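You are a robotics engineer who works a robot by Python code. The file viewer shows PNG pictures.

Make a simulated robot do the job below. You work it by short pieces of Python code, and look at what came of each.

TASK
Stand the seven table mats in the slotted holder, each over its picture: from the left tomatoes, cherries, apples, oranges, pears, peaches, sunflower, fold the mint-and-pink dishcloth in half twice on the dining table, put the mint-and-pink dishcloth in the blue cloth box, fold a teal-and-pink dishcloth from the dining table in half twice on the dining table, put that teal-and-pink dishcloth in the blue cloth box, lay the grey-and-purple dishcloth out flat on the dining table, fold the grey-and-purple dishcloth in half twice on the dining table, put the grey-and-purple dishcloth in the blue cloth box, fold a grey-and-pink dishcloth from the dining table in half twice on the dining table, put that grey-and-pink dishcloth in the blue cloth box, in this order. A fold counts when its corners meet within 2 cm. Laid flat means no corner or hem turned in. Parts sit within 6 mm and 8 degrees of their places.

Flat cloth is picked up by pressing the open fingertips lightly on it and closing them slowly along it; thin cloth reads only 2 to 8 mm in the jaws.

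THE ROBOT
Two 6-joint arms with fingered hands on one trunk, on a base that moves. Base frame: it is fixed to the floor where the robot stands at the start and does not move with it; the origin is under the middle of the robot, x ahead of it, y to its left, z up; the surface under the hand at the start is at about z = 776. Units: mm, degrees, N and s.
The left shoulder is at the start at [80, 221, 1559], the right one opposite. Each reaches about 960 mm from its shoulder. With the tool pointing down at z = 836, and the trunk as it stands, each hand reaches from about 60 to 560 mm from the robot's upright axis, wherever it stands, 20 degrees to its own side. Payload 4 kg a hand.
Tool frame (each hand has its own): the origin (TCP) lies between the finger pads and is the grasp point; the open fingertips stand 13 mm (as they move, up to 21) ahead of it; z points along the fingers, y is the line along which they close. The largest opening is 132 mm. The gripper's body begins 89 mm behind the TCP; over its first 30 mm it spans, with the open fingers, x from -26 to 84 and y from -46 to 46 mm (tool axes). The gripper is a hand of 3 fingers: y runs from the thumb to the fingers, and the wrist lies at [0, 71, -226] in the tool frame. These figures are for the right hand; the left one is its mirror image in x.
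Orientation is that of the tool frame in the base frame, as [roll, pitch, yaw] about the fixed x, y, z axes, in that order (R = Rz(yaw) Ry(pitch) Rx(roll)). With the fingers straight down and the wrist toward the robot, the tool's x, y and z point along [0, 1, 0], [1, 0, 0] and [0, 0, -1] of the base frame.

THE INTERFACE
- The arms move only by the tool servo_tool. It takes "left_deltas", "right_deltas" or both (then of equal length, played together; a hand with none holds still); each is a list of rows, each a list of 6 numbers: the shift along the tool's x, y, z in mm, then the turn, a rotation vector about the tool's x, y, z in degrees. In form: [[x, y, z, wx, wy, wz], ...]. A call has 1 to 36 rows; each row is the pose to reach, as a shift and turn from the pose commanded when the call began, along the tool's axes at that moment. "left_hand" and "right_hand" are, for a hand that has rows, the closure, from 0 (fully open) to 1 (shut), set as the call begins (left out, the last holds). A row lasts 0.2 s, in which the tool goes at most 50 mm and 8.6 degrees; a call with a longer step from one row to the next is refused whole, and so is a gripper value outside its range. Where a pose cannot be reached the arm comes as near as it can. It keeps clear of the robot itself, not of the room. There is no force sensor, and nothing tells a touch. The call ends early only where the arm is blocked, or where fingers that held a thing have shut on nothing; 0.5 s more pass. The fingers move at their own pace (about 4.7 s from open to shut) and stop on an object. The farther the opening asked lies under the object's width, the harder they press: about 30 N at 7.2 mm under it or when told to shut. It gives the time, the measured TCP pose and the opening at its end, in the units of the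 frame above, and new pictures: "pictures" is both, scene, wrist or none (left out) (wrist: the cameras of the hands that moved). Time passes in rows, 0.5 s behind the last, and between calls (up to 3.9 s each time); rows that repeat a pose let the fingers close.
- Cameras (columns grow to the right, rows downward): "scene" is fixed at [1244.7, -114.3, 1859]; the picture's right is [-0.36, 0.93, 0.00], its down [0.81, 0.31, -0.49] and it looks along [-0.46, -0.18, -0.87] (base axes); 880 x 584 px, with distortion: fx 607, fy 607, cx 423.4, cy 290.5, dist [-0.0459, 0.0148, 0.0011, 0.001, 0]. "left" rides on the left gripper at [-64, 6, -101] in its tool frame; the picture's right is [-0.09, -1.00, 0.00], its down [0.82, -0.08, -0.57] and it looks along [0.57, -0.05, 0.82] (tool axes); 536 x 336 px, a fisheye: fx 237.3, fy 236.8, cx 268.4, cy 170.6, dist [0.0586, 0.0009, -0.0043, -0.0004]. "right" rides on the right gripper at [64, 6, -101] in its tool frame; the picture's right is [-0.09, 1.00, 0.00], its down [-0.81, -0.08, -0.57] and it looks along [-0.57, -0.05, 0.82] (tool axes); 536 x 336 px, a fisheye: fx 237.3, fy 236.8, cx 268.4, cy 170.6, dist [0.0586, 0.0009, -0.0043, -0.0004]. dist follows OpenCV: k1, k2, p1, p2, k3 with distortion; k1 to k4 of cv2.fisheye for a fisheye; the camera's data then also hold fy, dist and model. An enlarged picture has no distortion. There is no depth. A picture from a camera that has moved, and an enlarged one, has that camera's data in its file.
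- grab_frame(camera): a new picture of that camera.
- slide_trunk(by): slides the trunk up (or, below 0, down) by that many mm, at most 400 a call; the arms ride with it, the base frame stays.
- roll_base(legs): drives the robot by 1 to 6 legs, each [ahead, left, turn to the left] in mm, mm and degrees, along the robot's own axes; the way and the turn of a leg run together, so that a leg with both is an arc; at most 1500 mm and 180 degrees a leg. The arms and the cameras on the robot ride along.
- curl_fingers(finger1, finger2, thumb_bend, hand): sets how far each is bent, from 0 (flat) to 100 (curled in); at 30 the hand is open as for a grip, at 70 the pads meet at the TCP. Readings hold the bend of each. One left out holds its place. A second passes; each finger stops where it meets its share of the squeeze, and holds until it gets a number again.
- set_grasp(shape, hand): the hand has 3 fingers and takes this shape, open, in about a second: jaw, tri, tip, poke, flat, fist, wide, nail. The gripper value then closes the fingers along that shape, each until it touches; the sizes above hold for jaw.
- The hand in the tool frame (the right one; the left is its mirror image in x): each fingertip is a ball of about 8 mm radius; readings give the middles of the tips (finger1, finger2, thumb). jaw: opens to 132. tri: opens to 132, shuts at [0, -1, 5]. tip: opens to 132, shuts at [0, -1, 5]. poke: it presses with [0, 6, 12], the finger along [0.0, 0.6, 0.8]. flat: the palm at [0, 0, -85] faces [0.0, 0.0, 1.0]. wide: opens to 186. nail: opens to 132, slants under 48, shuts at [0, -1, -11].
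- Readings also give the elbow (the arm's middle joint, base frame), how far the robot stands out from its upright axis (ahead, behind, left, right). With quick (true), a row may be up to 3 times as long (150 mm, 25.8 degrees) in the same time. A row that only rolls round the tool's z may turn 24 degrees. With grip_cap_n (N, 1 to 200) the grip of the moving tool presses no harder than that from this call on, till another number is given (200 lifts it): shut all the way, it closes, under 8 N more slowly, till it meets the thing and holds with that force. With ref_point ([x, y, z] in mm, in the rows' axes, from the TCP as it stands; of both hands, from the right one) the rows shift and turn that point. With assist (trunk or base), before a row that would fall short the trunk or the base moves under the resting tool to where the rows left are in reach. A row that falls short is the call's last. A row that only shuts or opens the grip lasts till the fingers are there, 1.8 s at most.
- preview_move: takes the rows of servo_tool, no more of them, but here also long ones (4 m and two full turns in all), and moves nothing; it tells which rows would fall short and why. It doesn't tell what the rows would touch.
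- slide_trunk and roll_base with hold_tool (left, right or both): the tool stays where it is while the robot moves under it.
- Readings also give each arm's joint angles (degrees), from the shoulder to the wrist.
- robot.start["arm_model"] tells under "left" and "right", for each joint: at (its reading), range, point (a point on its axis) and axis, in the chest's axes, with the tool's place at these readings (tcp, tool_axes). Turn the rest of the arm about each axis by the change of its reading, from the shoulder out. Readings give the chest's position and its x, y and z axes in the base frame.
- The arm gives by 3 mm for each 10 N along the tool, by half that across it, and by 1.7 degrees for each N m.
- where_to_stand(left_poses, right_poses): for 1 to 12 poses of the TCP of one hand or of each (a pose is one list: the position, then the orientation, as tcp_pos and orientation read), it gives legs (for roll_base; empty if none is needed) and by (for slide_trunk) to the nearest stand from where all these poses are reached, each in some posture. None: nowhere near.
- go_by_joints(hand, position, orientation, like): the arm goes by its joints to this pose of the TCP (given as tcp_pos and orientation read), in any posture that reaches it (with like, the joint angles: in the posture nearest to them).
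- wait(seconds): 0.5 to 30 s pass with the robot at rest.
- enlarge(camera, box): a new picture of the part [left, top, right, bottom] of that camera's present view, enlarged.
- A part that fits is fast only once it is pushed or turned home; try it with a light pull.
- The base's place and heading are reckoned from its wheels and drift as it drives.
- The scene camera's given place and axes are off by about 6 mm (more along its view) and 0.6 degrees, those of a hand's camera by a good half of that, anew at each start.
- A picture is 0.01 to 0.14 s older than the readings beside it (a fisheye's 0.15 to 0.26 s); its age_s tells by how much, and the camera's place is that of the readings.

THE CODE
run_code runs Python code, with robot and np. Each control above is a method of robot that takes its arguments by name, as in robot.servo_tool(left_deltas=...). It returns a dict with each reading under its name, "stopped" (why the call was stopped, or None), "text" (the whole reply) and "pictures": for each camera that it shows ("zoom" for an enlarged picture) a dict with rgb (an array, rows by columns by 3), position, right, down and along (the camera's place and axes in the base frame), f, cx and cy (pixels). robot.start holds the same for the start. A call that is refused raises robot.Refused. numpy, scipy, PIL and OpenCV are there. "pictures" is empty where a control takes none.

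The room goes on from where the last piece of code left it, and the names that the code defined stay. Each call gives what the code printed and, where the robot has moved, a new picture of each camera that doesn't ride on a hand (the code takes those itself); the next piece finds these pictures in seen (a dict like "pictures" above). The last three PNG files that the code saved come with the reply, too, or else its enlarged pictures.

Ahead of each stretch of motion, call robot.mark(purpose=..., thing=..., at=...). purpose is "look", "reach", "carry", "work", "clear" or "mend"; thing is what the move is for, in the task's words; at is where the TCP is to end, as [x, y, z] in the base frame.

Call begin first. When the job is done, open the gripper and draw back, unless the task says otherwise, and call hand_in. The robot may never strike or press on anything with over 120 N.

Request:
begin()

```text
The code runs in /workdir/runs/start0.
t: 0.0
left_tcp_pos: [596.3, -26.3, 985.5]
left_orientation: [-180.0, -0.1, 90.0]
left_gripper_width: 132.0
left_shape: jaw
left_bend: [30.0, 30.0, 30.0]
left_fingertips: [[-11.8, 73.6, 4.9], [12.2, 74.2, 5.0], [0.2, -75.0, 3.7]]
left_joint angles: [-22.9, 53.9, 0.0, 15.8, 15.1, -106.6, 22.4]
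left_elbow: [380.0, 94.0, 1368.0]
right_tcp_pos: [600.6, -221.5, 942.4]
right_orientation: [-180.0, 0.0, 90.0]
right_gripper_width: 132.0
right_shape: jaw
right_bend: [30.0, 30.0, 30.0]
right_fingertips: [[11.6, 74.6, 4.9], [-12.0, 74.3, 5.2], [0.1, -74.7, 3.7]]
right_joint angles: [0.0, 38.8, 0.0, 37.2, 0.0, -115.9, 0.0]
right_elbow: [344.0, -221.0, 1290.0]
trunk travel left (down, up): [-811.0, 29.0]
robot x, y, heading: [4.1, 2.6, 0.1]
stands out: [730.0, 290.0, 310.0, 290.0]
chest position: [5.7, -1.2, 1558.4]
chest axes: [[1.0, 0.0, -0.0037], [0.0, 1.0, 0.0008], [0.0037, -0.0008, 1.0]]
at 0 s; pictures: scene
```

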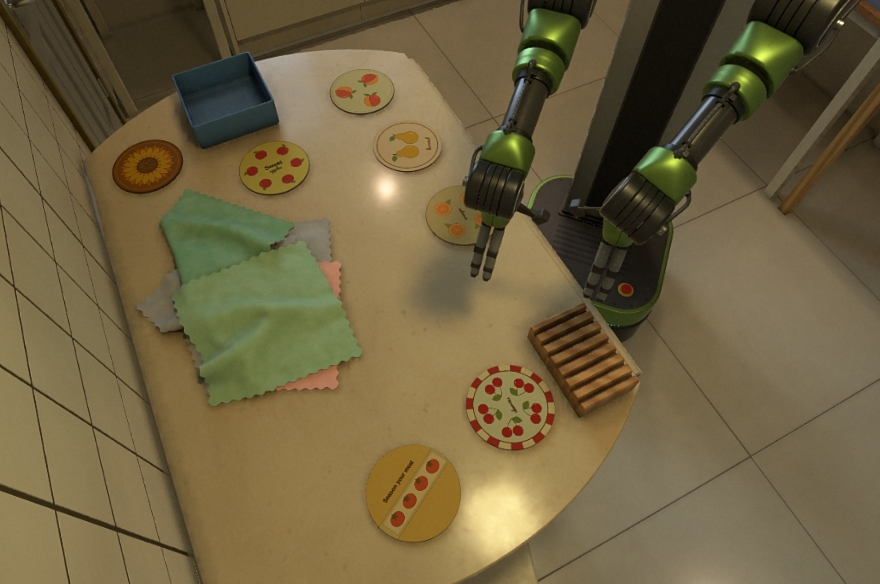

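```python
import os, json
from PIL import Image
print(robot.start.keys())
print(robot.start['pictures'].keys())
s=robot.start['pictures']['scene']
print({k:v for k,v in s.items() if k!='rgb'})
print(robot.start['arm_model'])
def save(rgb,name,scale=1):
    im=Image.fromarray(np.asarray(rgb).astype(np.uint8))
    if scale!=1: im=im.resize((int(im.width*scale),int(im.height*scale)),Image.LANCZOS)
    im.save(name)
z=robot.enlarge(camera='scene',box=[510,290,660,430])
print({k:v for k,v in z['pictures']['zoom'].items() if k!='rgb'}, z['pictures']['zoom']['rgb'].shape)
z_hold=z['pictures']['zoom']
z=robot.enlarge(camera='scene',box=[120,170,380,420])
z_cloth=z['pictures']['zoom']
z=robot.enlarge(camera='scene',box=[90,30,490,260])
z_far=z['pictures']['zoom']
print(os.getcwd(), os.listdir('.'))
```

```text
dict_keys(['stopped', 'text', 't', 'left_tcp_pos', 'left_orientation', 'left_gripper_width', 'left_shape', 'left_bend', 'left_fingertips', 'left_joint angles', 'left_elbow', 'right_tcp_pos', 'right_orientation', 'right_gripper_width', 'right_shape', 'right_bend', 'right_fingertips', 'right_joint angles', 'right_elbow', 'trunk travel left (down, up)', 'robot x, y, heading', 'stands out', 'chest position', 'chest axes', 'pictures', 'arm_model'])
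dict_keys(['scene', 'right', 'left'])
{'position': array([1244.7, -114.3, 1859. ]), 'right': array([-0.3558,  0.9346,  0.    ]), 'down': array([ 0.8134,  0.3096, -0.4924]), 'along': array([-0.4602, -0.1752, -0.8704]), 'f': 607.0, 'cx': 423.4, 'cy': 290.5, 'fy': 607.0, 'dist': array([-0.0459,  0.0148,  0.0011,  0.001 ,  0.    ]), 'model': 'radial', 'age_s': 0.032}
{'left': {'at': [-22.93, 53.89, 0.0, 15.75, 15.08, -106.62, 22.41], 'range': [[-107.0, 107.0], [-66.0, 124.0], [0.0, 0.0], [2.0, 147.0], [-164.0, 164.0], [-115.0, 115.0], [-172.0, 172.0]], 'point': [[73.9, 222.1, 103.9], [74.3, 222.0, 0.2], [158.2, 186.5, -65.7], [374.6, 95.1, -188.9], [457.2, 60.3, -262.2], [658.3, -24.7, -342.4], [613.7, -24.8, -396.3]], 'axis': [[-0.0037, 0.0008, 1.0], [-0.3896, -0.921, -0.0007], [0.0, 0.0, 0.0], [-0.3896, -0.921, -0.0007], [-0.8647, 0.3655, 0.3445], [-0.2936, -0.9244, 0.2436], [0.6378, 0.0004, 0.7702]], 'slides': [False, False, False, False, False, False, False], 'tcp': [589.1, -24.9, -568.4], 'tool_axes': [[0.0, 1.0, -0.0005], [1.0, 0.0, 0.0065], [0.0065, -0.0005, -1.0]]}, 'right': {'at': [0.0, 38.79, 0.0, 37.24, 0.0, -115.87, 0.01], 'range': [[-107.0, 107.0], [-66.0, 124.0], [0.0, 0.0], [2.0, 147.0], [-164.0, 164.0], [-115.0, 115.0], [-172.0, 172.0]], 'point': [[73.9, -219.6, 104.2], [74.3, -219.7, 0.6], [145.1, -219.7, -86.9], [339.8, -219.9, -267.0], [437.0, -219.9, -329.9], [662.9, -220.0, -385.2], [618.3, -220.0, -439.1]], 'axis': [[0.0037, -0.0008, -1.0], [0.0, -1.0, 0.0008], [0.0, 0.0, 0.0], [0.0, -1.0, 0.0008], [0.9713, -0.0002, -0.2379], [0.0, -1.0, 0.0007], [-0.6378, -0.0005, -0.7702]], 'slides': [False, False, False, False, False, False, False], 'tcp': [593.7, -220.1, -611.3], 'tool_axes': [[0.0002, 1.0, -0.0008], [1.0, -0.0001, 0.0065], [0.0065, -0.0008, -1.0]]}}
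{'position': array([1244.7, -114.3, 1859. ]), 'right': array([-0.3558,  0.9346,  0.    ]), 'down': array([ 0.8134,  0.3096, -0.4924]), 'along': array([-0.4602, -0.1752, -0.8704]), 'f': 2497.1, 'cx': -228.4, 'cy': 2.4, 'age_s': 0.032} (580, 880, 3)
/workdir/runs/start0 ['now.json', '.link', '.new', '.mark', '.shown', 'printed.txt', 'pics']
at 0 s; pictures: 002_zoom.png, 003_zoom.png, 004_zoom.png
```

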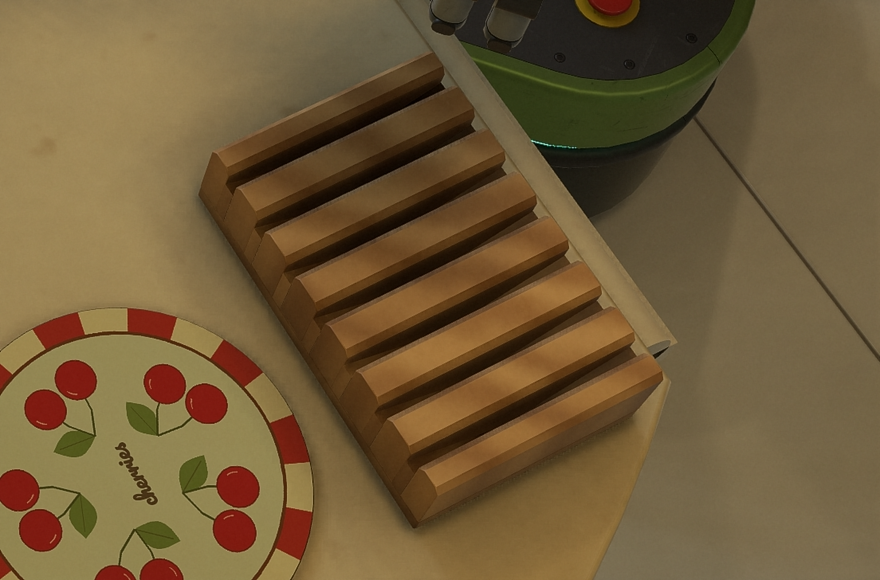

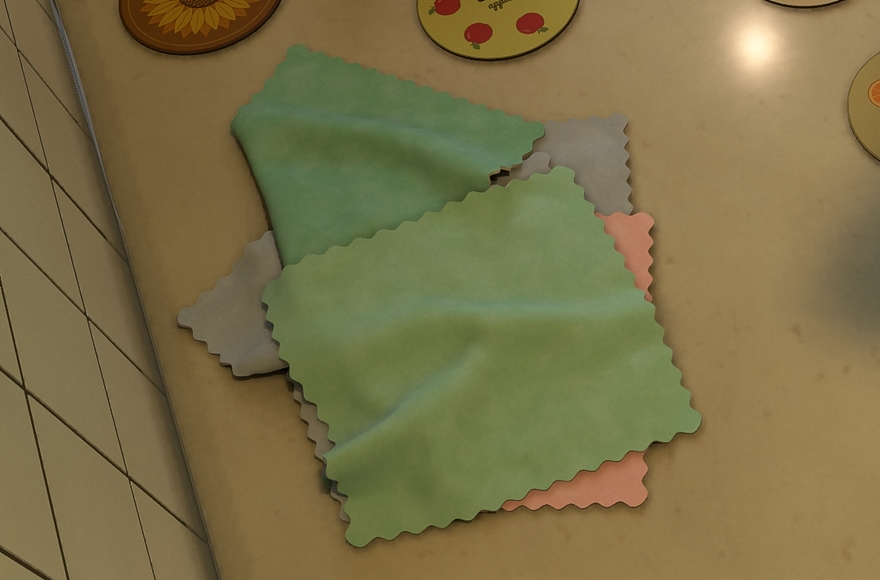

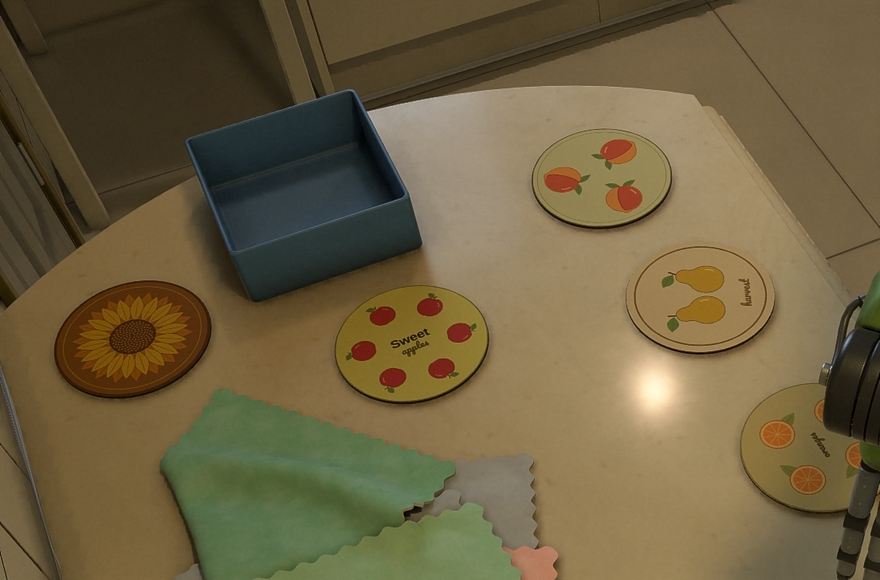

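```python
for h in ['left','right']:
    p=robot.start['pictures'][h]
    print({k:v for k,v in p.items() if k!='rgb'})
    save(p['rgb'],f'{h}0.png',2)
print(robot.start['text'])
```

```text
{'position': array([ 602.5,  -91. , 1087. ]), 'right': array([-9.956e-01, -9.340e-02,  1.000e-04]), 'down': array([-0.0762,  0.8141,  0.5758]), 'along': array([-0.0539,  0.5733, -0.8177]), 'f': 237.3, 'cx': 268.4, 'cy': 170.6, 'fy': 236.8, 'dist': array([ 0.0586,  0.0009, -0.0043, -0.0004]), 'model': 'fisheye', 'age_s': 0.216}
{'position': array([ 606.8, -155.7, 1043.8]), 'right': array([ 9.958e-01, -9.210e-02, -4.000e-04]), 'down': array([-0.0752, -0.8149,  0.5747]), 'along': array([-0.0532, -0.5723, -0.8183]), 'f': 237.3, 'cx': 268.4, 'cy': 170.6, 'fy': 236.8, 'dist': array([ 0.0586,  0.0009, -0.0043, -0.0004]), 'model': 'fisheye', 'age_s': 0.231}
t: 0.0
left_tcp_pos: [596.3, -26.3, 985.5]
left_orientation: [-180.0, -0.1, 90.0]
left_gripper_width: 132.0
left_shape: jaw
left_bend: [30.0, 30.0, 30.0]
left_fingertips: [[-11.8, 73.6, 4.9], [12.2, 74.2, 5.0], [0.2, -75.0, 3.7]]
left_joint angles: [-22.9, 53.9, 0.0, 15.8, 15.1, -106.6, 22.4]
left_elbow: [380.0, 94.0, 1368.0]
right_tcp_pos: [600.6, -221.5, 942.4]
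right_orientation: [-180.0, 0.0, 90.0]
right_gripper_width: 132.0
right_shape: jaw
right_bend: [30.0, 30.0, 30.0]
right_fingertips: [[11.6, 74.6, 4.9], [-12.0, 74.3, 5.2], [0.1, -74.7, 3.7]]
right_joint angles: [0.0, 38.8, 0.0, 37.2, 0.0, -115.9, 0.0]
right_elbow: [344.0, -221.0, 1290.0]
trunk travel left (down, up): [-811.0, 29.0]
robot x, y, heading: [4.1, 2.6, 0.1]
stands out: [730.0, 290.0, 310.0, 290.0]
chest position: [5.7, -1.2, 1558.4]
chest axes: [[1.0, 0.0, -0.0037], [0.0, 1.0, 0.0008], [0.0037, -0.0008, 1.0]]
at 0 s; pictures: left0.png, right0.png
```

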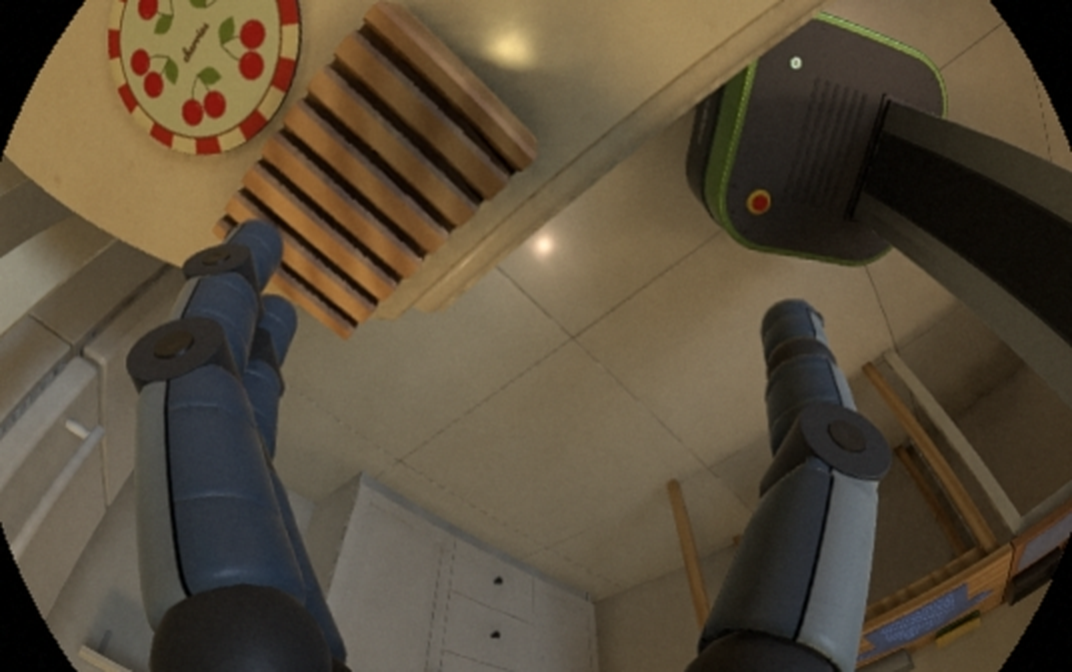

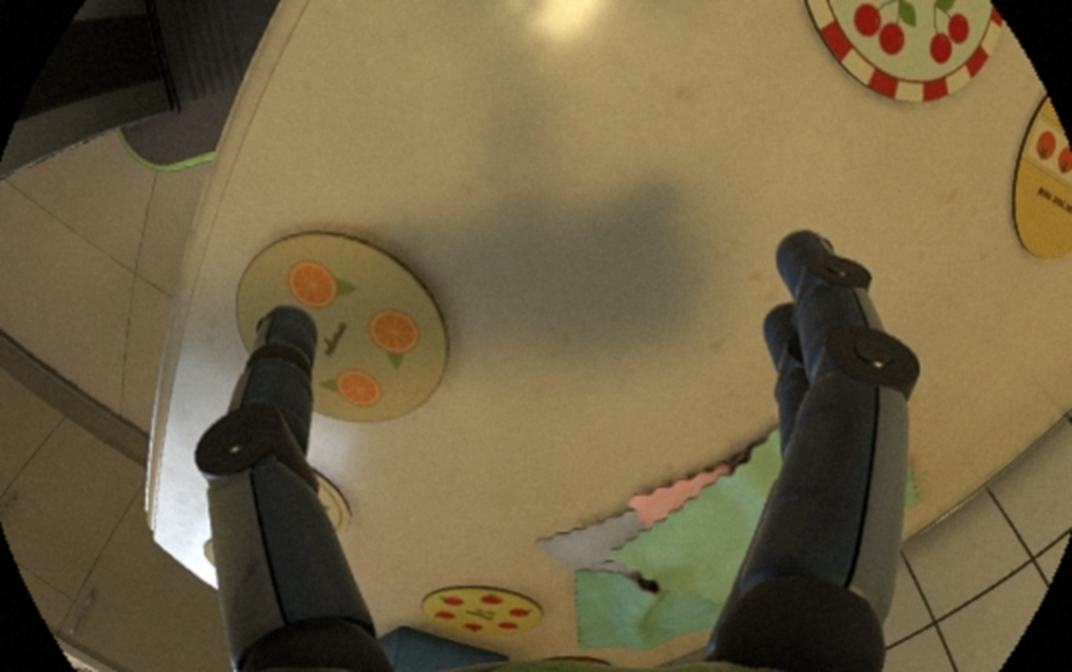

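```python
import cv2
from scipy.spatial.transform import Rotation as Rot
from PIL import ImageDraw
def camR(c): return np.array([c['right'],c['down'],c['along']],float)
def project(c,P):
    P=np.atleast_2d(np.asarray(P,float))
    q=(P-np.asarray(c['position']))@camR(c).T
    f=c['f']; fy=c.get('fy',f)
    m=c.get('model')
    if m=='fisheye':
        k=c['dist']; r=np.hypot(q[:,0],q[:,1]); th=np.arctan2(r,q[:,2])
        td=th*(1+k[0]*th**2+k[1]*th**4+k[2]*th**6+k[3]*th**8)
        x=td*q[:,0]/np.maximum(r,1e-9); y=td*q[:,1]/np.maximum(r,1e-9)
        bad=th>1.5
    else:
        x=q[:,0]/q[:,2]; y=q[:,1]/q[:,2]; bad=q[:,2]<=0
        if m=='radial':
            k1,k2,p1,p2,k3=c['dist']; r2=x*x+y*y; g=1+k1*r2+k2*r2*r2+k3*r2**3
            x,y=x*g+2*p1*x*y+p2*(r2+2*x*x), y*g+p1*(r2+2*y*y)+2*p2*x*y
    uv=np.stack([f*x+c['cx'],fy*y+c['cy']],1); uv[bad]=-1e4
    return uv
def rays(c,uv):
    uv=np.atleast_2d(np.asarray(uv,float)); f=c['f']; fy=c.get('fy',f)
    x=(uv[:,0]-c['cx'])/f; y=(uv[:,1]-c['cy'])/fy
    m=c.get('model')
    if m=='fisheye':
        k=c['dist']; td=np.hypot(x,y); th=td.copy()
        for _ in range(20): th=td/(1+k[0]*th**2+k[1]*th**4+k[2]*th**6+k[3]*th**8)
        s=np.sin(th)/np.maximum(td,1e-9); d=np.stack([x*s,y*s,np.cos(th)],1)
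    else:
        if m=='radial':
            k1,k2,p1,p2,k3=c['dist']; x0,y0=x.copy(),y.copy()
            for _ in range(20):
                r2=x*x+y*y; g=1+k1*r2+k2*r2*r2+k3*r2**3
                x,y=(x0-2*p1*x*y-p2*(r2+2*x*x))/g,(y0-p1*(r2+2*y*y)-2*p2*x*y)/g
        d=np.stack([x,y,np.ones_like(x)],1)
    d=d@camR(c); return d/np.linalg.norm(d,axis=1,keepdims=True)
def onplane(c,uv,z=776):
    d=rays(c,uv); p=np.asarray(c['position'],float)
    return p+d*((z-p[2])/d[:,2])[:,None]
def triang(obs):
    A=np.zeros((3,3)); b=np.zeros(3)
    for c,uv in obs:
        d=rays(c,uv)[0]; M=np.eye(3)-np.outer(d,d); A+=M; b+=M@np.asarray(c['position'])
    P=np.linalg.solve(A,b)
    res=[np.linalg.norm(np.cross(rays(c,uv)[0],P-c['position'])) for c,uv in obs]
    return P,res
def topview(c,xr,yr,z=776,s=1.0,grid=50,name=None,gain=1.0):
    # picture: up = +x, left = +y
    H=int((xr[1]-xr[0])*s); W=int((yr[1]-yr[0])*s)
    X=xr[1]-(np.arange(H)+.5)/s; Y=yr[1]-(np.arange(W)+.5)/s
    XX,YY=np.meshgrid(X,Y,indexing='ij')
    uv=project(c,np.stack([XX.ravel(),YY.ravel(),np.full(XX.size,z)],1)).astype(np.float32)
    img=cv2.remap(np.ascontiguousarray(c['rgb']),uv[:,0].reshape(H,W),uv[:,1].reshape(H,W),cv2.INTER_CUBIC)
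    if gain!=1: img=np.clip(img.astype(float)*gain,0,255).astype(np.uint8)
    if name:
        im=Image.fromarray(img); d=ImageDraw.Draw(im,'RGBA')
        if grid:
            for x in np.arange(np.ceil(xr[0]/grid)*grid,xr[1],grid):
                r=(xr[1]-x)*s; d.line([(0,r),(W,r)],fill=(255,255,255,60)); d.text((2,r-11),str(int(x)),fill=(255,255,0,255))
            for y in np.arange(np.ceil(yr[0]/grid)*grid,yr[1],grid):
                cc=(yr[1]-y)*s; d.line([(cc,0),(cc,H)],fill=(255,255,255,60)); d.text((cc+2,2),str(int(y)),fill=(0,255,255,255))
        im.save(name)
    return img
S0=robot.start['pictures']['scene']
topview(S0,(100,1400),(-1200,400),s=0.8,grid=100,name='top0.png',gain=1.3);
```

```text
at 0 s; pictures: top0.png
```

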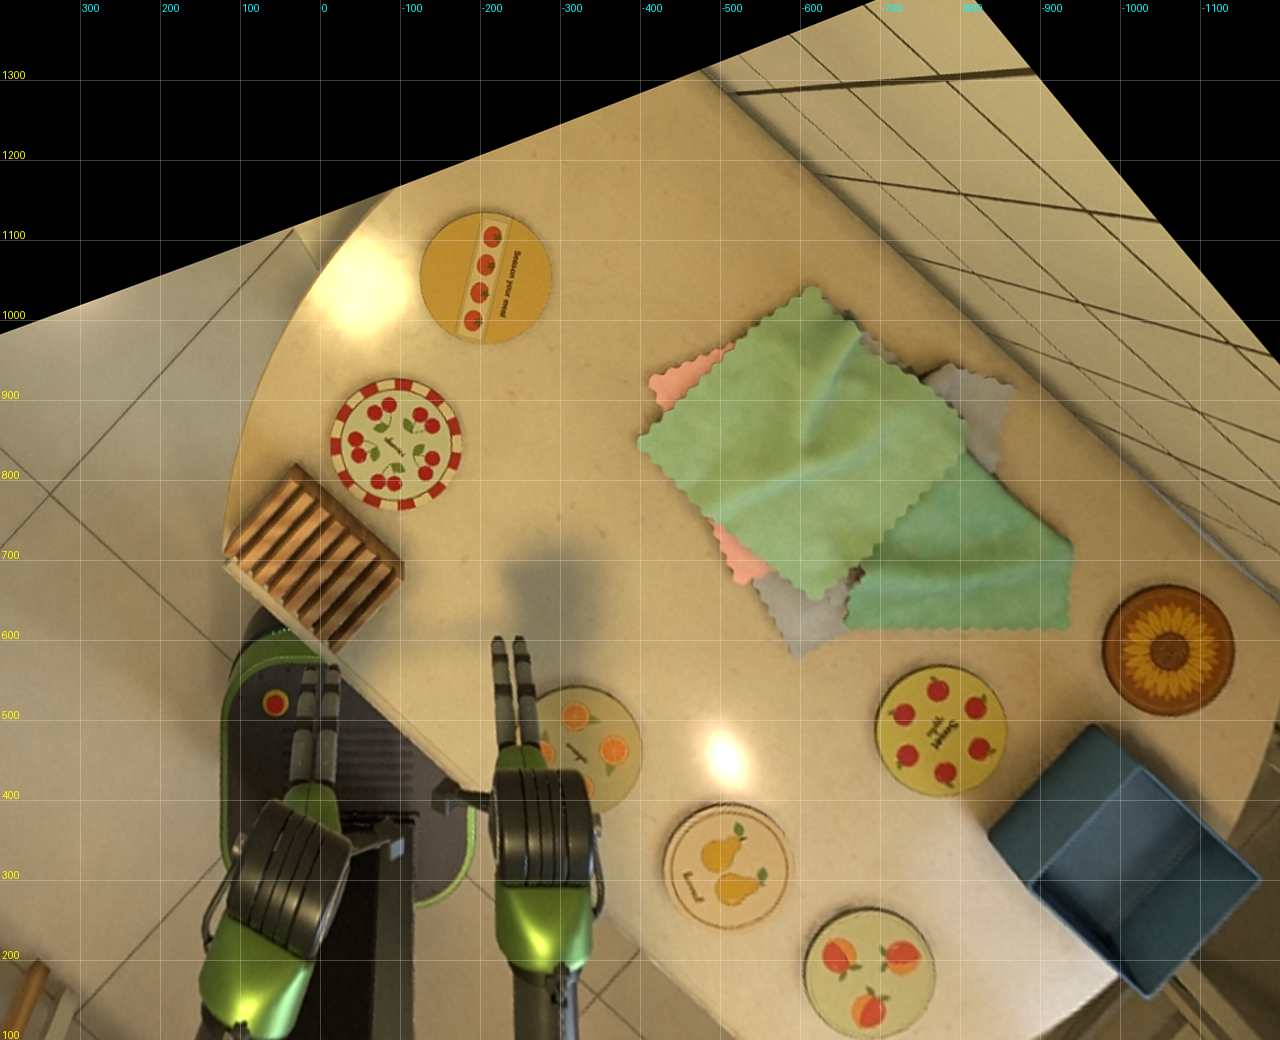

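```python
def zoom(cam,box):
    return robot.enlarge(camera=cam,box=[int(b) for b in box])['pictures']['zoom']
zl=zoom('left',[95,0,285,175])
zr=zoom('right',[105,105,245,220])
zs=zoom('scene',[230,130,320,200])
```

```text
at 0 s; pictures: 005_zoom.png, 006_zoom.png, 007_zoom.png
```

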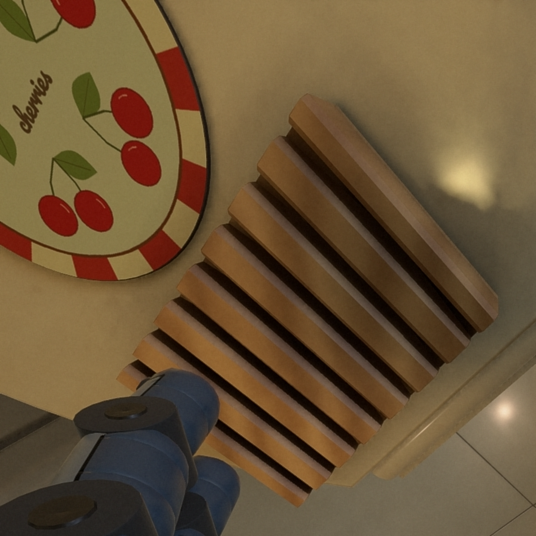

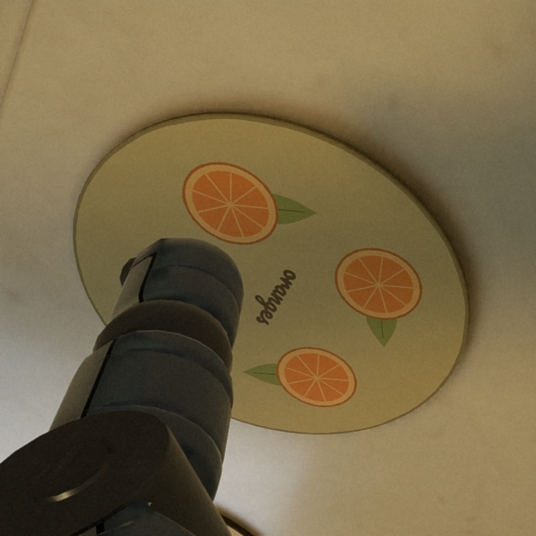

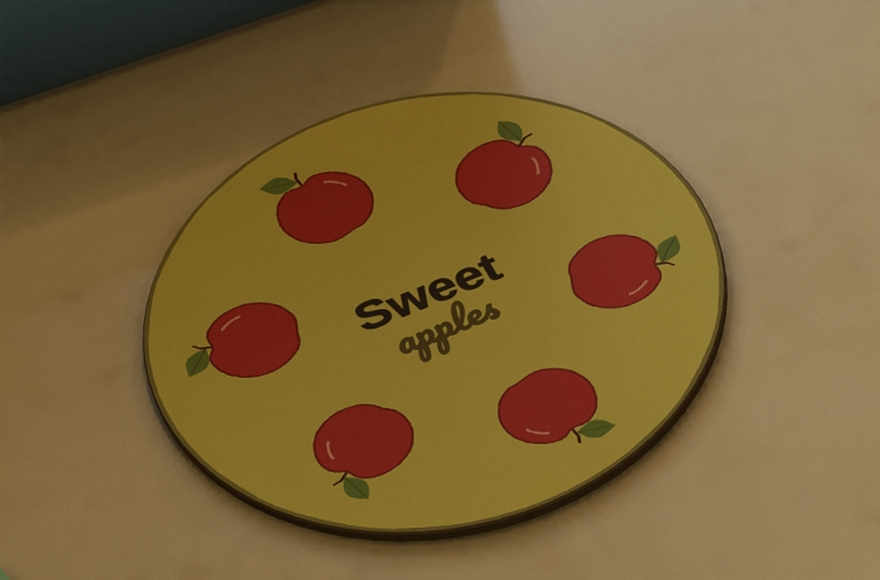

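```python
zh1=zoom('scene',[522,322,592,378])
zh2=zoom('scene',[550,365,620,421])
zh3=zoom('scene',[575,298,650,388])
for z in (zh1,zh2,zh3): print(z['f'],z['cx'],z['cy'],z['rgb'].shape)
```

```text
6263.6 -942.0 -325.2 (580, 880, 3)
6235.2 -1226.7 -766.8 (580, 880, 3)
3889.6 -777.2 -47.8 (580, 880, 3)
at 0 s; pictures: 008_zoom.png, 009_zoom.png, 010_zoom.png
```

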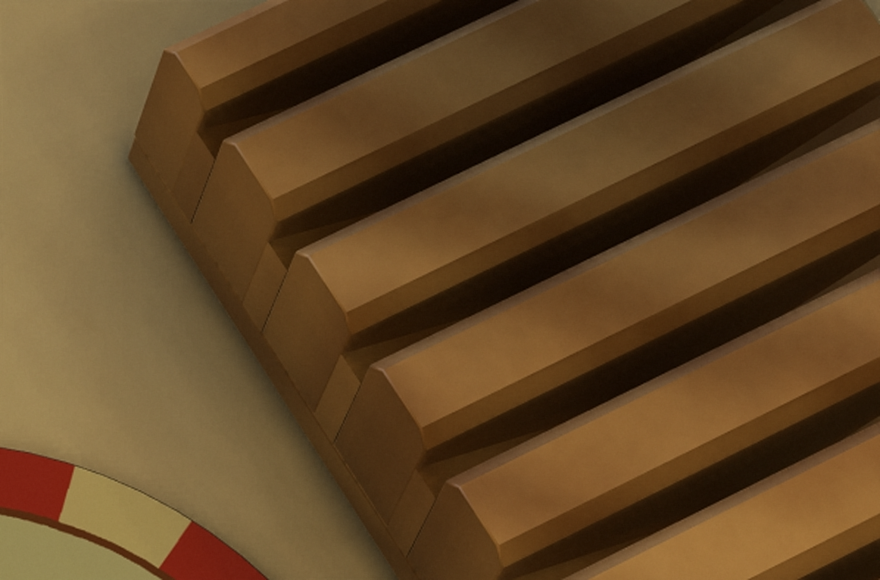

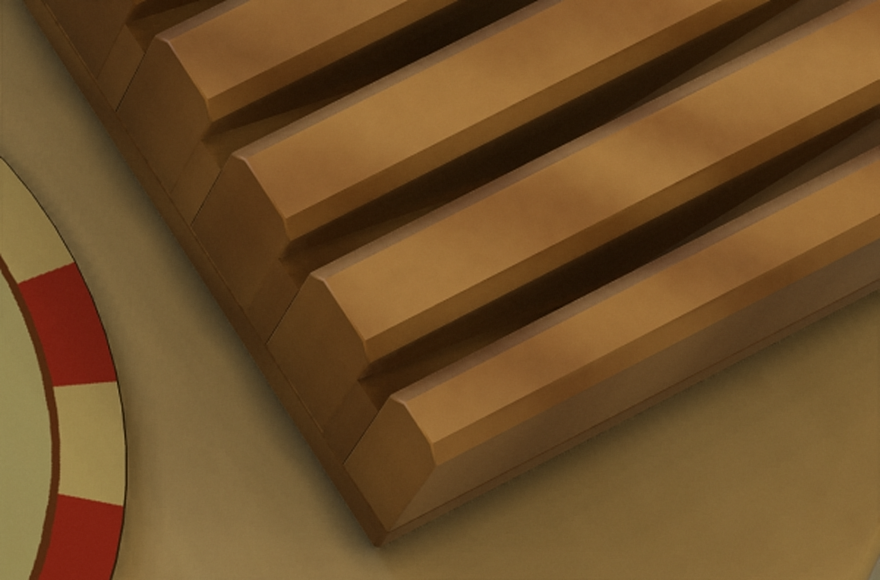

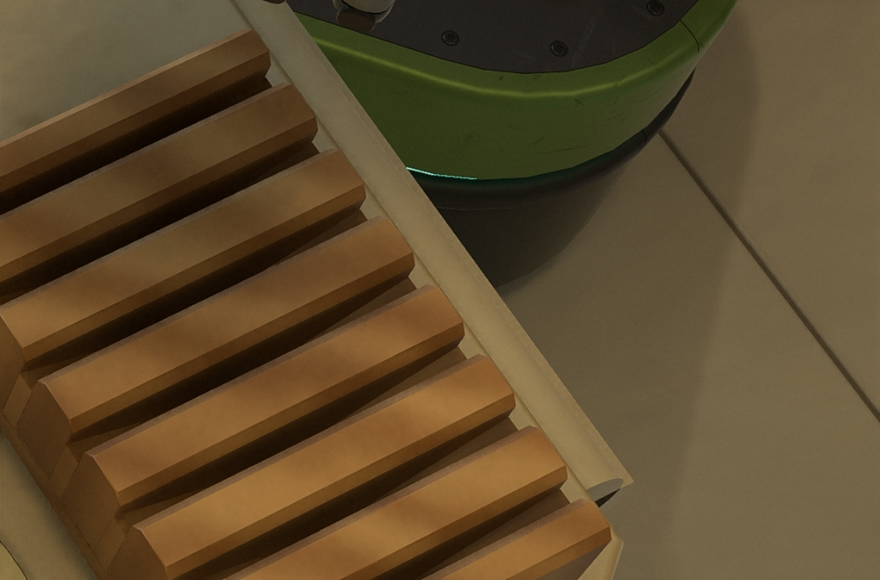

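```python
A=onplane(zh1,[128,158])[0]; B=onplane(zh2,[379,546])[0]
print(A,B,np.linalg.norm(B-A),np.degrees(np.arctan2(*(B-A)[[1,0]])))
def planeview(c,O,ex,ey,ur,vr,s,name=None,gain=1.0,grid=10):
    W=int((ur[1]-ur[0])*s); H=int((vr[1]-vr[0])*s)
    U=ur[0]+(np.arange(W)+.5)/s; V=vr[1]-(np.arange(H)+.5)/s
    VV,UU=np.meshgrid(V,U,indexing='ij')
    P=np.asarray(O)+UU.ravel()[:,None]*np.asarray(ex)+VV.ravel()[:,None]*np.asarray(ey)
    uv=project(c,P).astype(np.float32)
    img=cv2.remap(np.ascontiguousarray(c['rgb']),uv[:,0].reshape(H,W),uv[:,1].reshape(H,W),cv2.INTER_CUBIC)
    if gain!=1: img=np.clip(img.astype(float)*gain,0,255).astype(np.uint8)
    im=Image.fromarray(img); d=ImageDraw.Draw(im,'RGBA')
    if grid:
        for v in np.arange(np.ceil(vr[0]/grid)*grid,vr[1],grid):
            r=(vr[1]-v)*s; d.line([(0,r),(W,r)],fill=(255,255,255,50)); d.text((2,r-11),str(int(v)),fill=(255,255,0,255))
        for u in np.arange(np.ceil(ur[0]/grid)*grid,ur[1],grid):
            cc=(u-ur[0])*s; d.line([(cc,0),(cc,H)],fill=(255,255,255,50)); d.text((cc+2,2),str(int(u)),fill=(0,255,255,255))
    if name: im.save(name)
    return img
e=(B-A)/np.linalg.norm(B-A)
planeview(zh1,A,e,[0,0,1],(-10,110),(-10,60),10,'b1.png',gain=2.2);
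planeview(zh2,A,e,[0,0,1],(80,200),(-10,60),10,'b2.png',gain=2.2);
```

```text
[ 698.38487079 -104.35692629  776.        ] [821.57489757  30.97688263 776.        ] 183.00552596769245 47.68940921339591
at 0 s; pictures: b1.png, b2.png
```

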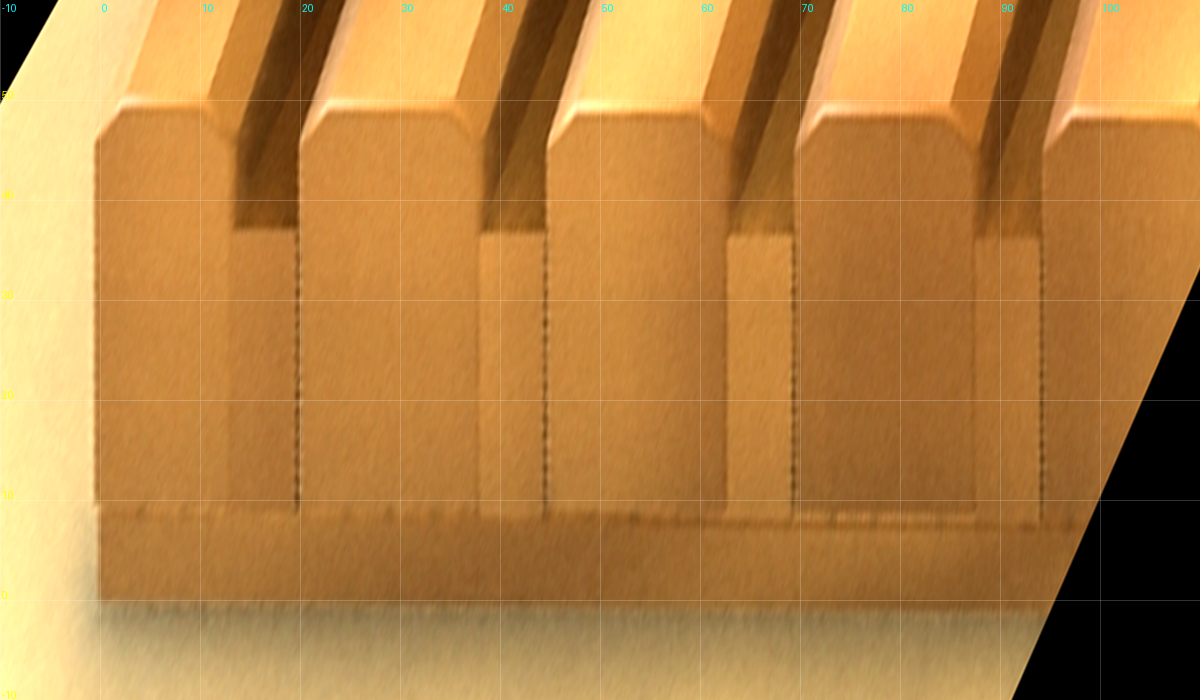

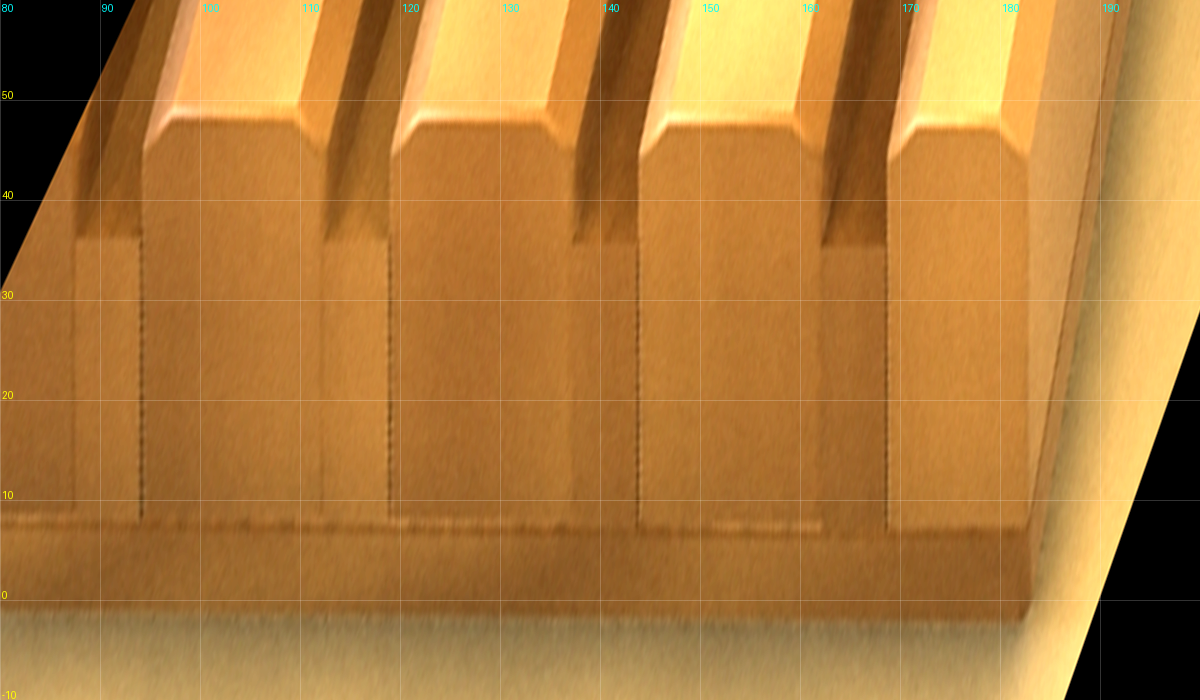

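```python
def gsave(c,name,gain=1.5,scale=1):
    save(np.clip(c['rgb'].astype(float)*gain,0,255),name,scale)
zc1=zoom('scene',[240,205,350,300]); gsave(zc1,'c1.png')
zc2=zoom('scene',[130,255,240,345]); gsave(zc2,'c2.png')
zc3=zoom('scene',[165,320,275,412]); gsave(zc3,'c3.png')
```

```text
at 0 s; pictures: c1.png, c2.png, c3.png
```

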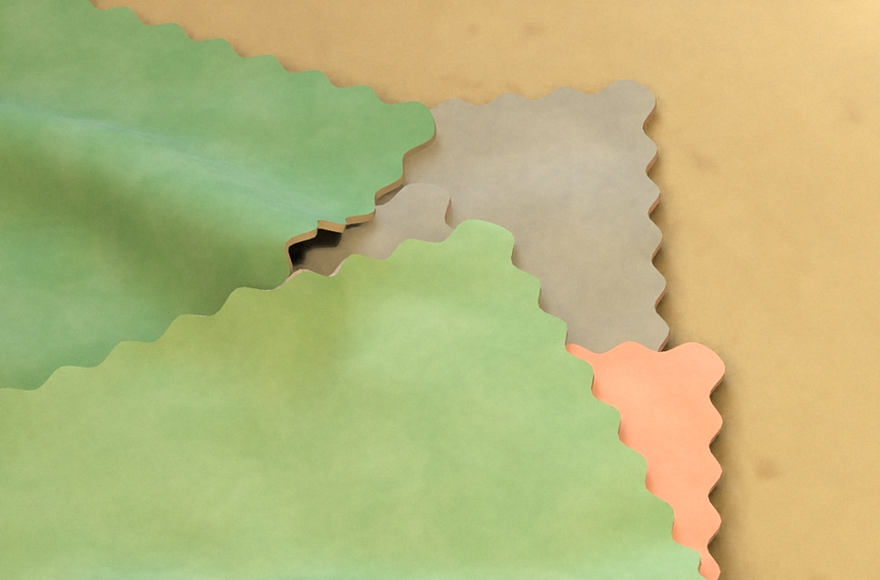

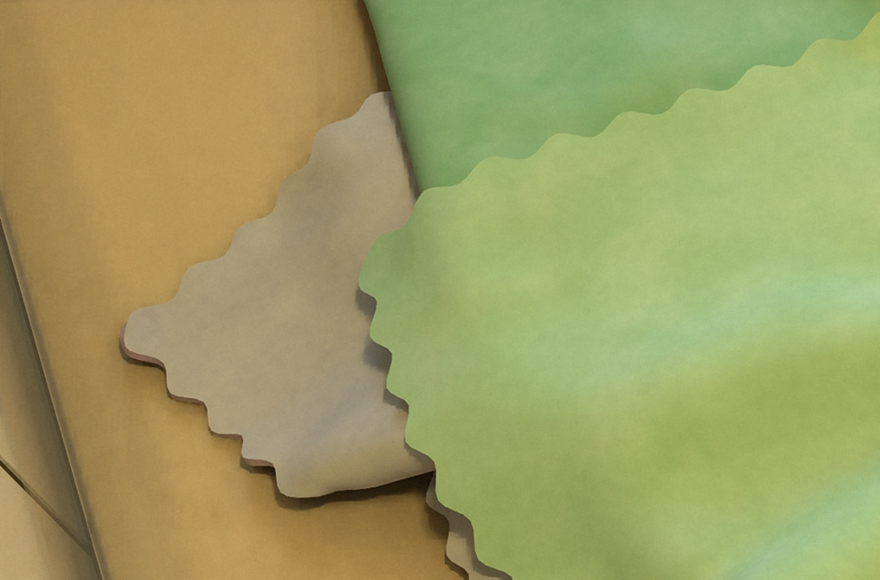

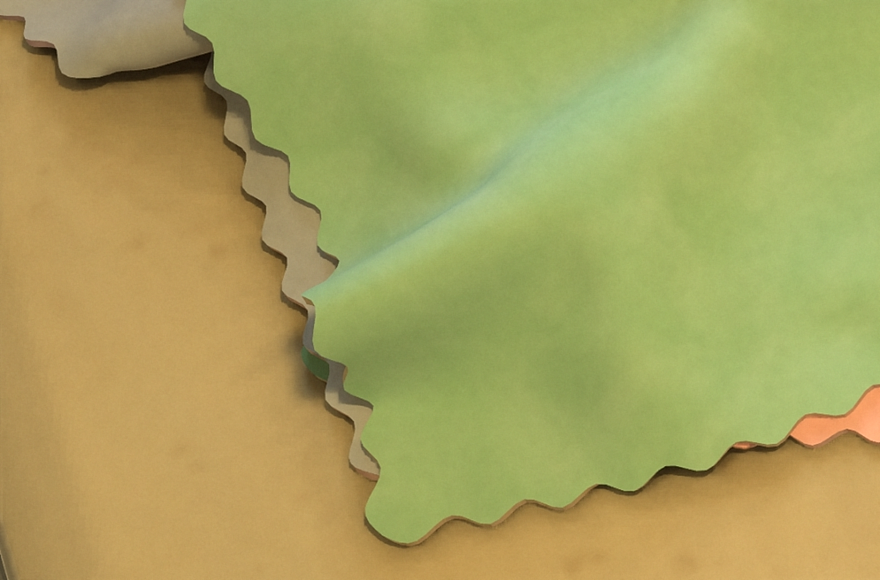

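```python
TH=np.radians(-42.5)
eu=np.array([np.cos(TH),np.sin(TH),0]); ev=np.array([-np.sin(TH),np.cos(TH),0]); ez=np.array([0,0,1.])
def T(u,v,z=776): return u*eu+v*ev+z*ez
def UV(P):
    P=np.asarray(P,float); return np.stack([P@eu,P@ev,P@ez],-1)
def tview(c,ur,vr,z=776,s=1.0,grid=50,name=None,gain=1.0):
    # up=+u, left=+v
    H=int((ur[1]-ur[0])*s); W=int((vr[1]-vr[0])*s)
    X=ur[1]-(np.arange(H)+.5)/s; Y=vr[1]-(np.arange(W)+.5)/s
    XX,YY=np.meshgrid(X,Y,indexing='ij')
    P=XX.ravel()[:,None]*eu+YY.ravel()[:,None]*ev+z*ez
    uv=project(c,P).astype(np.float32)
    img=cv2.remap(np.ascontiguousarray(c['rgb']),uv[:,0].reshape(H,W),uv[:,1].reshape(H,W),cv2.INTER_CUBIC)
    if gain!=1: img=np.clip(img.astype(float)*gain,0,255).astype(np.uint8)
    if name:
        im=Image.fromarray(img); d=ImageDraw.Draw(im,'RGBA')
        if grid:
            for x in np.arange(np.ceil(ur[0]/grid)*grid,ur[1],grid):
                r=(ur[1]-x)*s; d.line([(0,r),(W,r)],fill=(255,255,255,60)); d.text((2,r-11),str(int(x)),fill=(255,255,0,255))
            for y in np.arange(np.ceil(vr[0]/grid)*grid,vr[1],grid):
                cc=(vr[1]-y)*s; d.line([(cc,0),(cc,H)],fill=(255,255,255,60)); d.text((cc+2,2),str(int(y)),fill=(0,255,255,255))
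        im.save(name)
    return img
tview(S0,(350,1400),(-750,800),s=0.8,grid=100,name='t1.png',gain=1.3);
tview(S0,(-1500,1200),(-2000,1500),z=0,s=0.3,grid=250,name='t2.png',gain=1.6);
zb=zoom('scene',[480,140,720,360]); gsave(zb,'t3.png',2.0)
```

```text
at 0 s; pictures: t1.png, t2.png, t3.png
```

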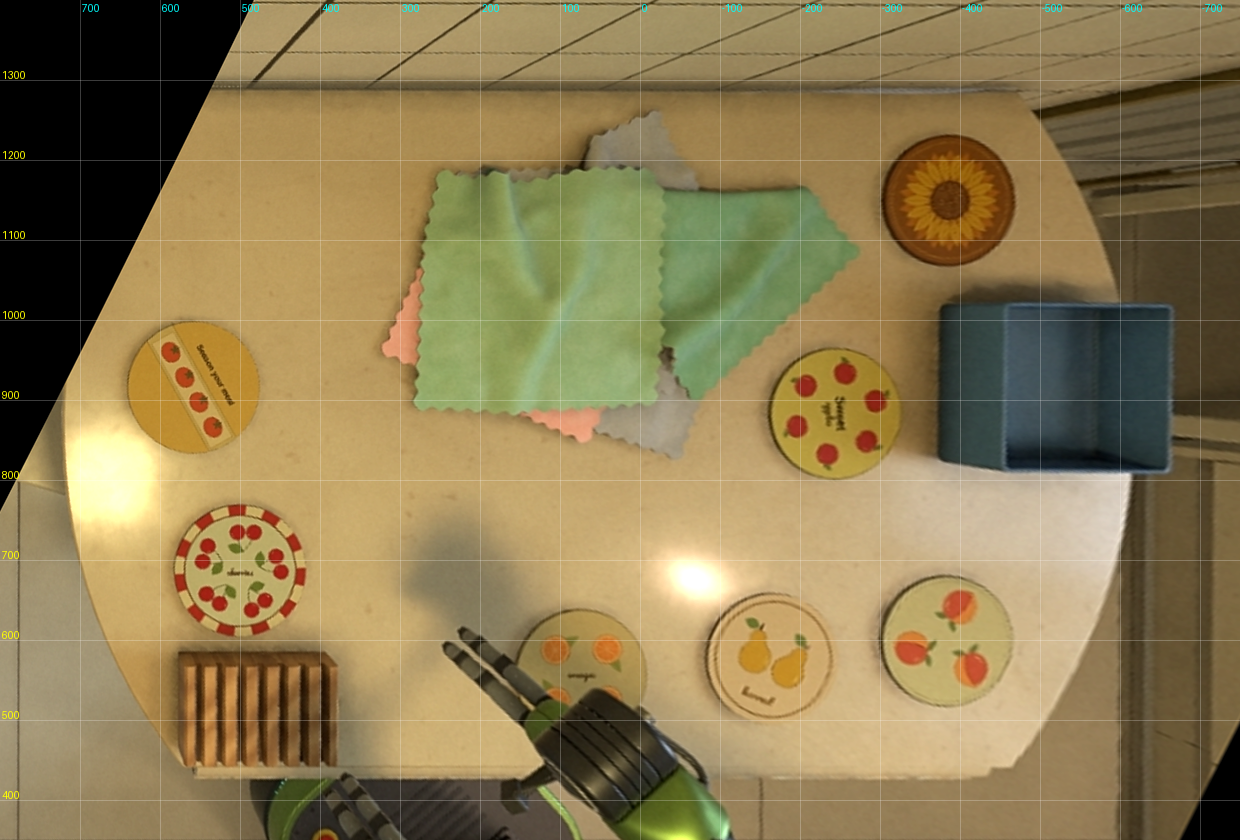

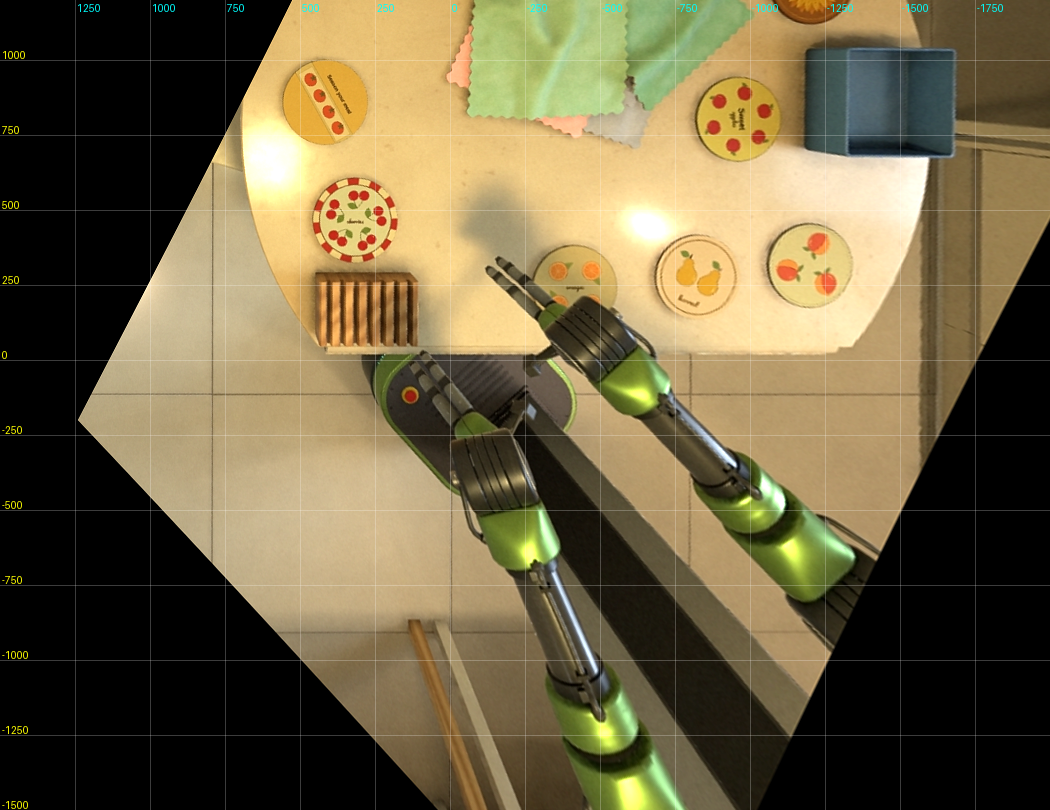

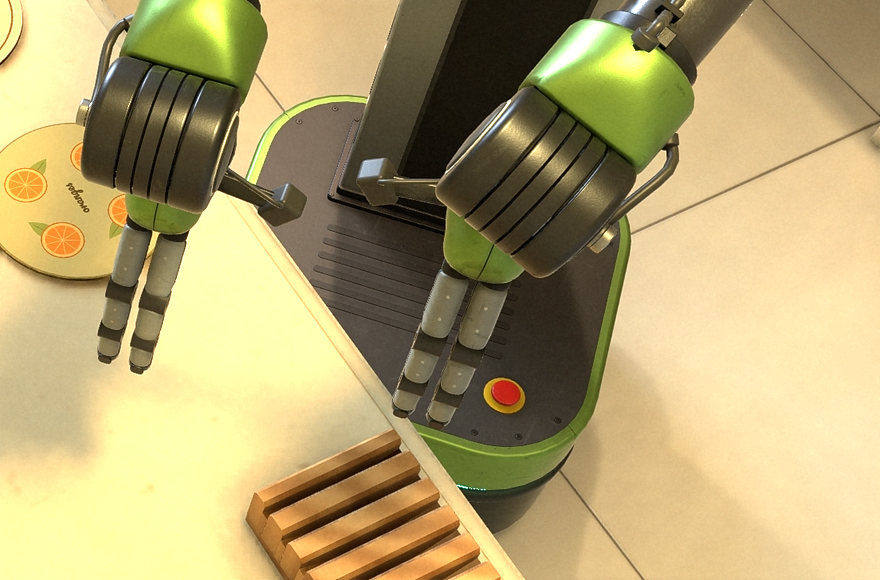

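```python
import time
from scipy.optimize import least_squares
AM=robot.start['arm_model']
JI=[0,1,3,4,5,6]
def rotax(a,t):
    a=np.asarray(a,float); a=a/np.linalg.norm(a); K=np.array([[0,-a[2],a[1]],[a[2],0,-a[0]],[-a[1],a[0],0]])
    return np.eye(3)+np.sin(t)*K+(1-np.cos(t))*K@K
def fk(h,q,pts=False):
    m=AM[h]; R=np.eye(3); t=np.zeros(3); out=[]
    for k,i in enumerate(JI):
        p=np.array(m['point'][i]); out.append(R@p+t)
        Ri=rotax(m['axis'][i],np.radians(q[k]-m['at'][i]))
        t=R@(p-Ri@p)+t; R=R@Ri
    P=R@np.array(m['tcp'])+t; Rt=R@np.array(m['tool_axes']).T
    return (P,Rt,out) if pts else (P,Rt)
LIM={h:np.array([AM[h]['range'][i] for i in JI]) for h in AM}
def ik(h,P,R,q0):
    def f(q):
        p,r=fk(h,q); return np.r_[p-P,Rot.from_matrix(R.T@r).as_rotvec()*300]
    lo,hi=LIM[h][:,0],LIM[h][:,1]
    s=least_squares(f,np.clip(q0,lo+1e-3,hi-1e-3),bounds=(lo,hi),max_nfev=60)
    return s.x,np.linalg.norm(s.fun)
def chest_of(stand,zc):
    # stand=(u,v,heading rel. to u in deg)
    a=TH+np.radians(stand[2]); Rc=rotax([0,0,1],a); return T(stand[0],stand[1],zc),Rc
def ikw(h,P,R,stand,zc,q0):
    c,Rc=chest_of(stand,zc); return ik(h,Rc.T@(P-c),Rc.T@R,q0)
def ikall(h,P,R,stand,zc):
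    sols=[]
    for j5 in (-120,0,120):
      for j6 in (-70,70):
        for j7 in (-100,0,100):
            q,e=ikw(h,P,R,stand,zc,np.array([0,40,50,j5,j6,j7.real]))
            if e<2 and not any(np.abs(q-s).max()<3 for s in sols): sols.append(q)
    return sols
def Rdown(yaw):
    # fingers down, tool y turned by yaw (deg, ccw) from +u
    y=np.cos(np.radians(yaw))*eu+np.sin(np.radians(yaw))*ev; z=-ez
    return np.stack([np.cross(y,z),y,z],1)
def Rof(o): return Rot.from_euler('xyz',o,degrees=True).as_matrix()
def Oof(R): return Rot.from_matrix(R).as_euler('xyz',degrees=True)
def Rins(roll=0):
    z=ev; y=np.cos(np.radians(roll))*eu+np.sin(np.radians(roll))*ez
    return np.stack([np.cross(y,z),y,z],1)
np.set_printoptions(precision=1,suppress=True,linewidth=160)
for h in AM: print(h,[np.round(p) for p in fk(h,[0,0,0,0,0,0],True)[2]],fk(h,[0,0,0,0,0,0]))
for st in [(0,0,42.5),(150,200,0),(150,200,30),(150,100,45)]:
  for zc in (1558,1350):
    print(st,zc)
    for v in (560,410):
        print('  ins',v,ikall('right',T(523,v,867),Rins(10),st,zc))
```

```text
left [array([ 74., 222., 104.]), array([ 74., 222.,   0.]), array([ 114.,  222., -375.]), array([  76.,  222., -484.]), array([  77.,  222., -717.]), array([  77.,  221., -787.])] (array([ 168.5,  221.3, -934.6]), array([[-0. ,  0.8,  0.6],
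       [ 1. ,  0. , -0. ],
       [-0. ,  0.6, -0.8]]))
right [array([  74., -220.,  104.]), array([  74., -220.,    1.]), array([ 114., -220., -374.]), array([  76., -220., -484.]), array([  77., -220., -716.]), array([  77., -220., -786.])] (array([ 168.6, -220.4, -934.3]), array([[ 0. ,  0.8,  0.6],
       [ 1. ,  0. , -0. ],
       [-0. ,  0.6, -0.8]]))
(0, 0, 42.5) 1558
  ins 560 []
  ins 410 []
(0, 0, 42.5) 1350
  ins 560 []
  ins 410 [array([  5.2,  21.4,  51.3, -96.8,  90.3, 155.1]), array([  5.2,  21.4,  51.3,  83.2, -90.3, -24.9])]
(150, 200, 0) 1558
  ins 560 []
  ins 410 []
(150, 200, 0) 1350
  ins 560 [array([-44. ,  26.7,  42.9, -94.3,  83.7, 152.6]), array([-44. ,  26.7,  43. ,  85.7, -83.7, -27.4])]
  ins 410 [array([-29.1,   8.5,  69.7, -98.3,  98.9, 159.4]), array([-29.1,   8.5,  69.7,  81.7, -98.9, -20.6])]
(150, 200, 30) 1558
  ins 560 []
  ins 410 []
(150, 200, 30) 1350
  ins 560 [array([-17.1,   3.8,  75.4, -94.9,  81.5, 162.5]), array([-17.1,   3.8,  75.5,  85.1, -81.5, -17.4])]
  ins 410 [array([  2.8, -10.4,  90.4, -98.5, 101. , 161. ]), array([   2.8,  -10.4,   90.4,   81.5, -101. ,  -19. ])]
(150, 100, 45) 1558
  ins 560 []
  ins 410 []
(150, 100, 45) 1350
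  ins 560 [array([-10.2,   6.7,  71.9, -93.4,  73.5, 162.5]), array([-10.2,   6.7,  71.9,  86.6, -73.5, -17.5])]
  ins 410 [array([  6.4, -10.6,  90.6, -96.5,  89.9, 162.5]), array([  6.4, -10.6,  90.6,  83.5, -89.9, -17.5])]
at 0 s; pictures: none, as the robot has not moved
```

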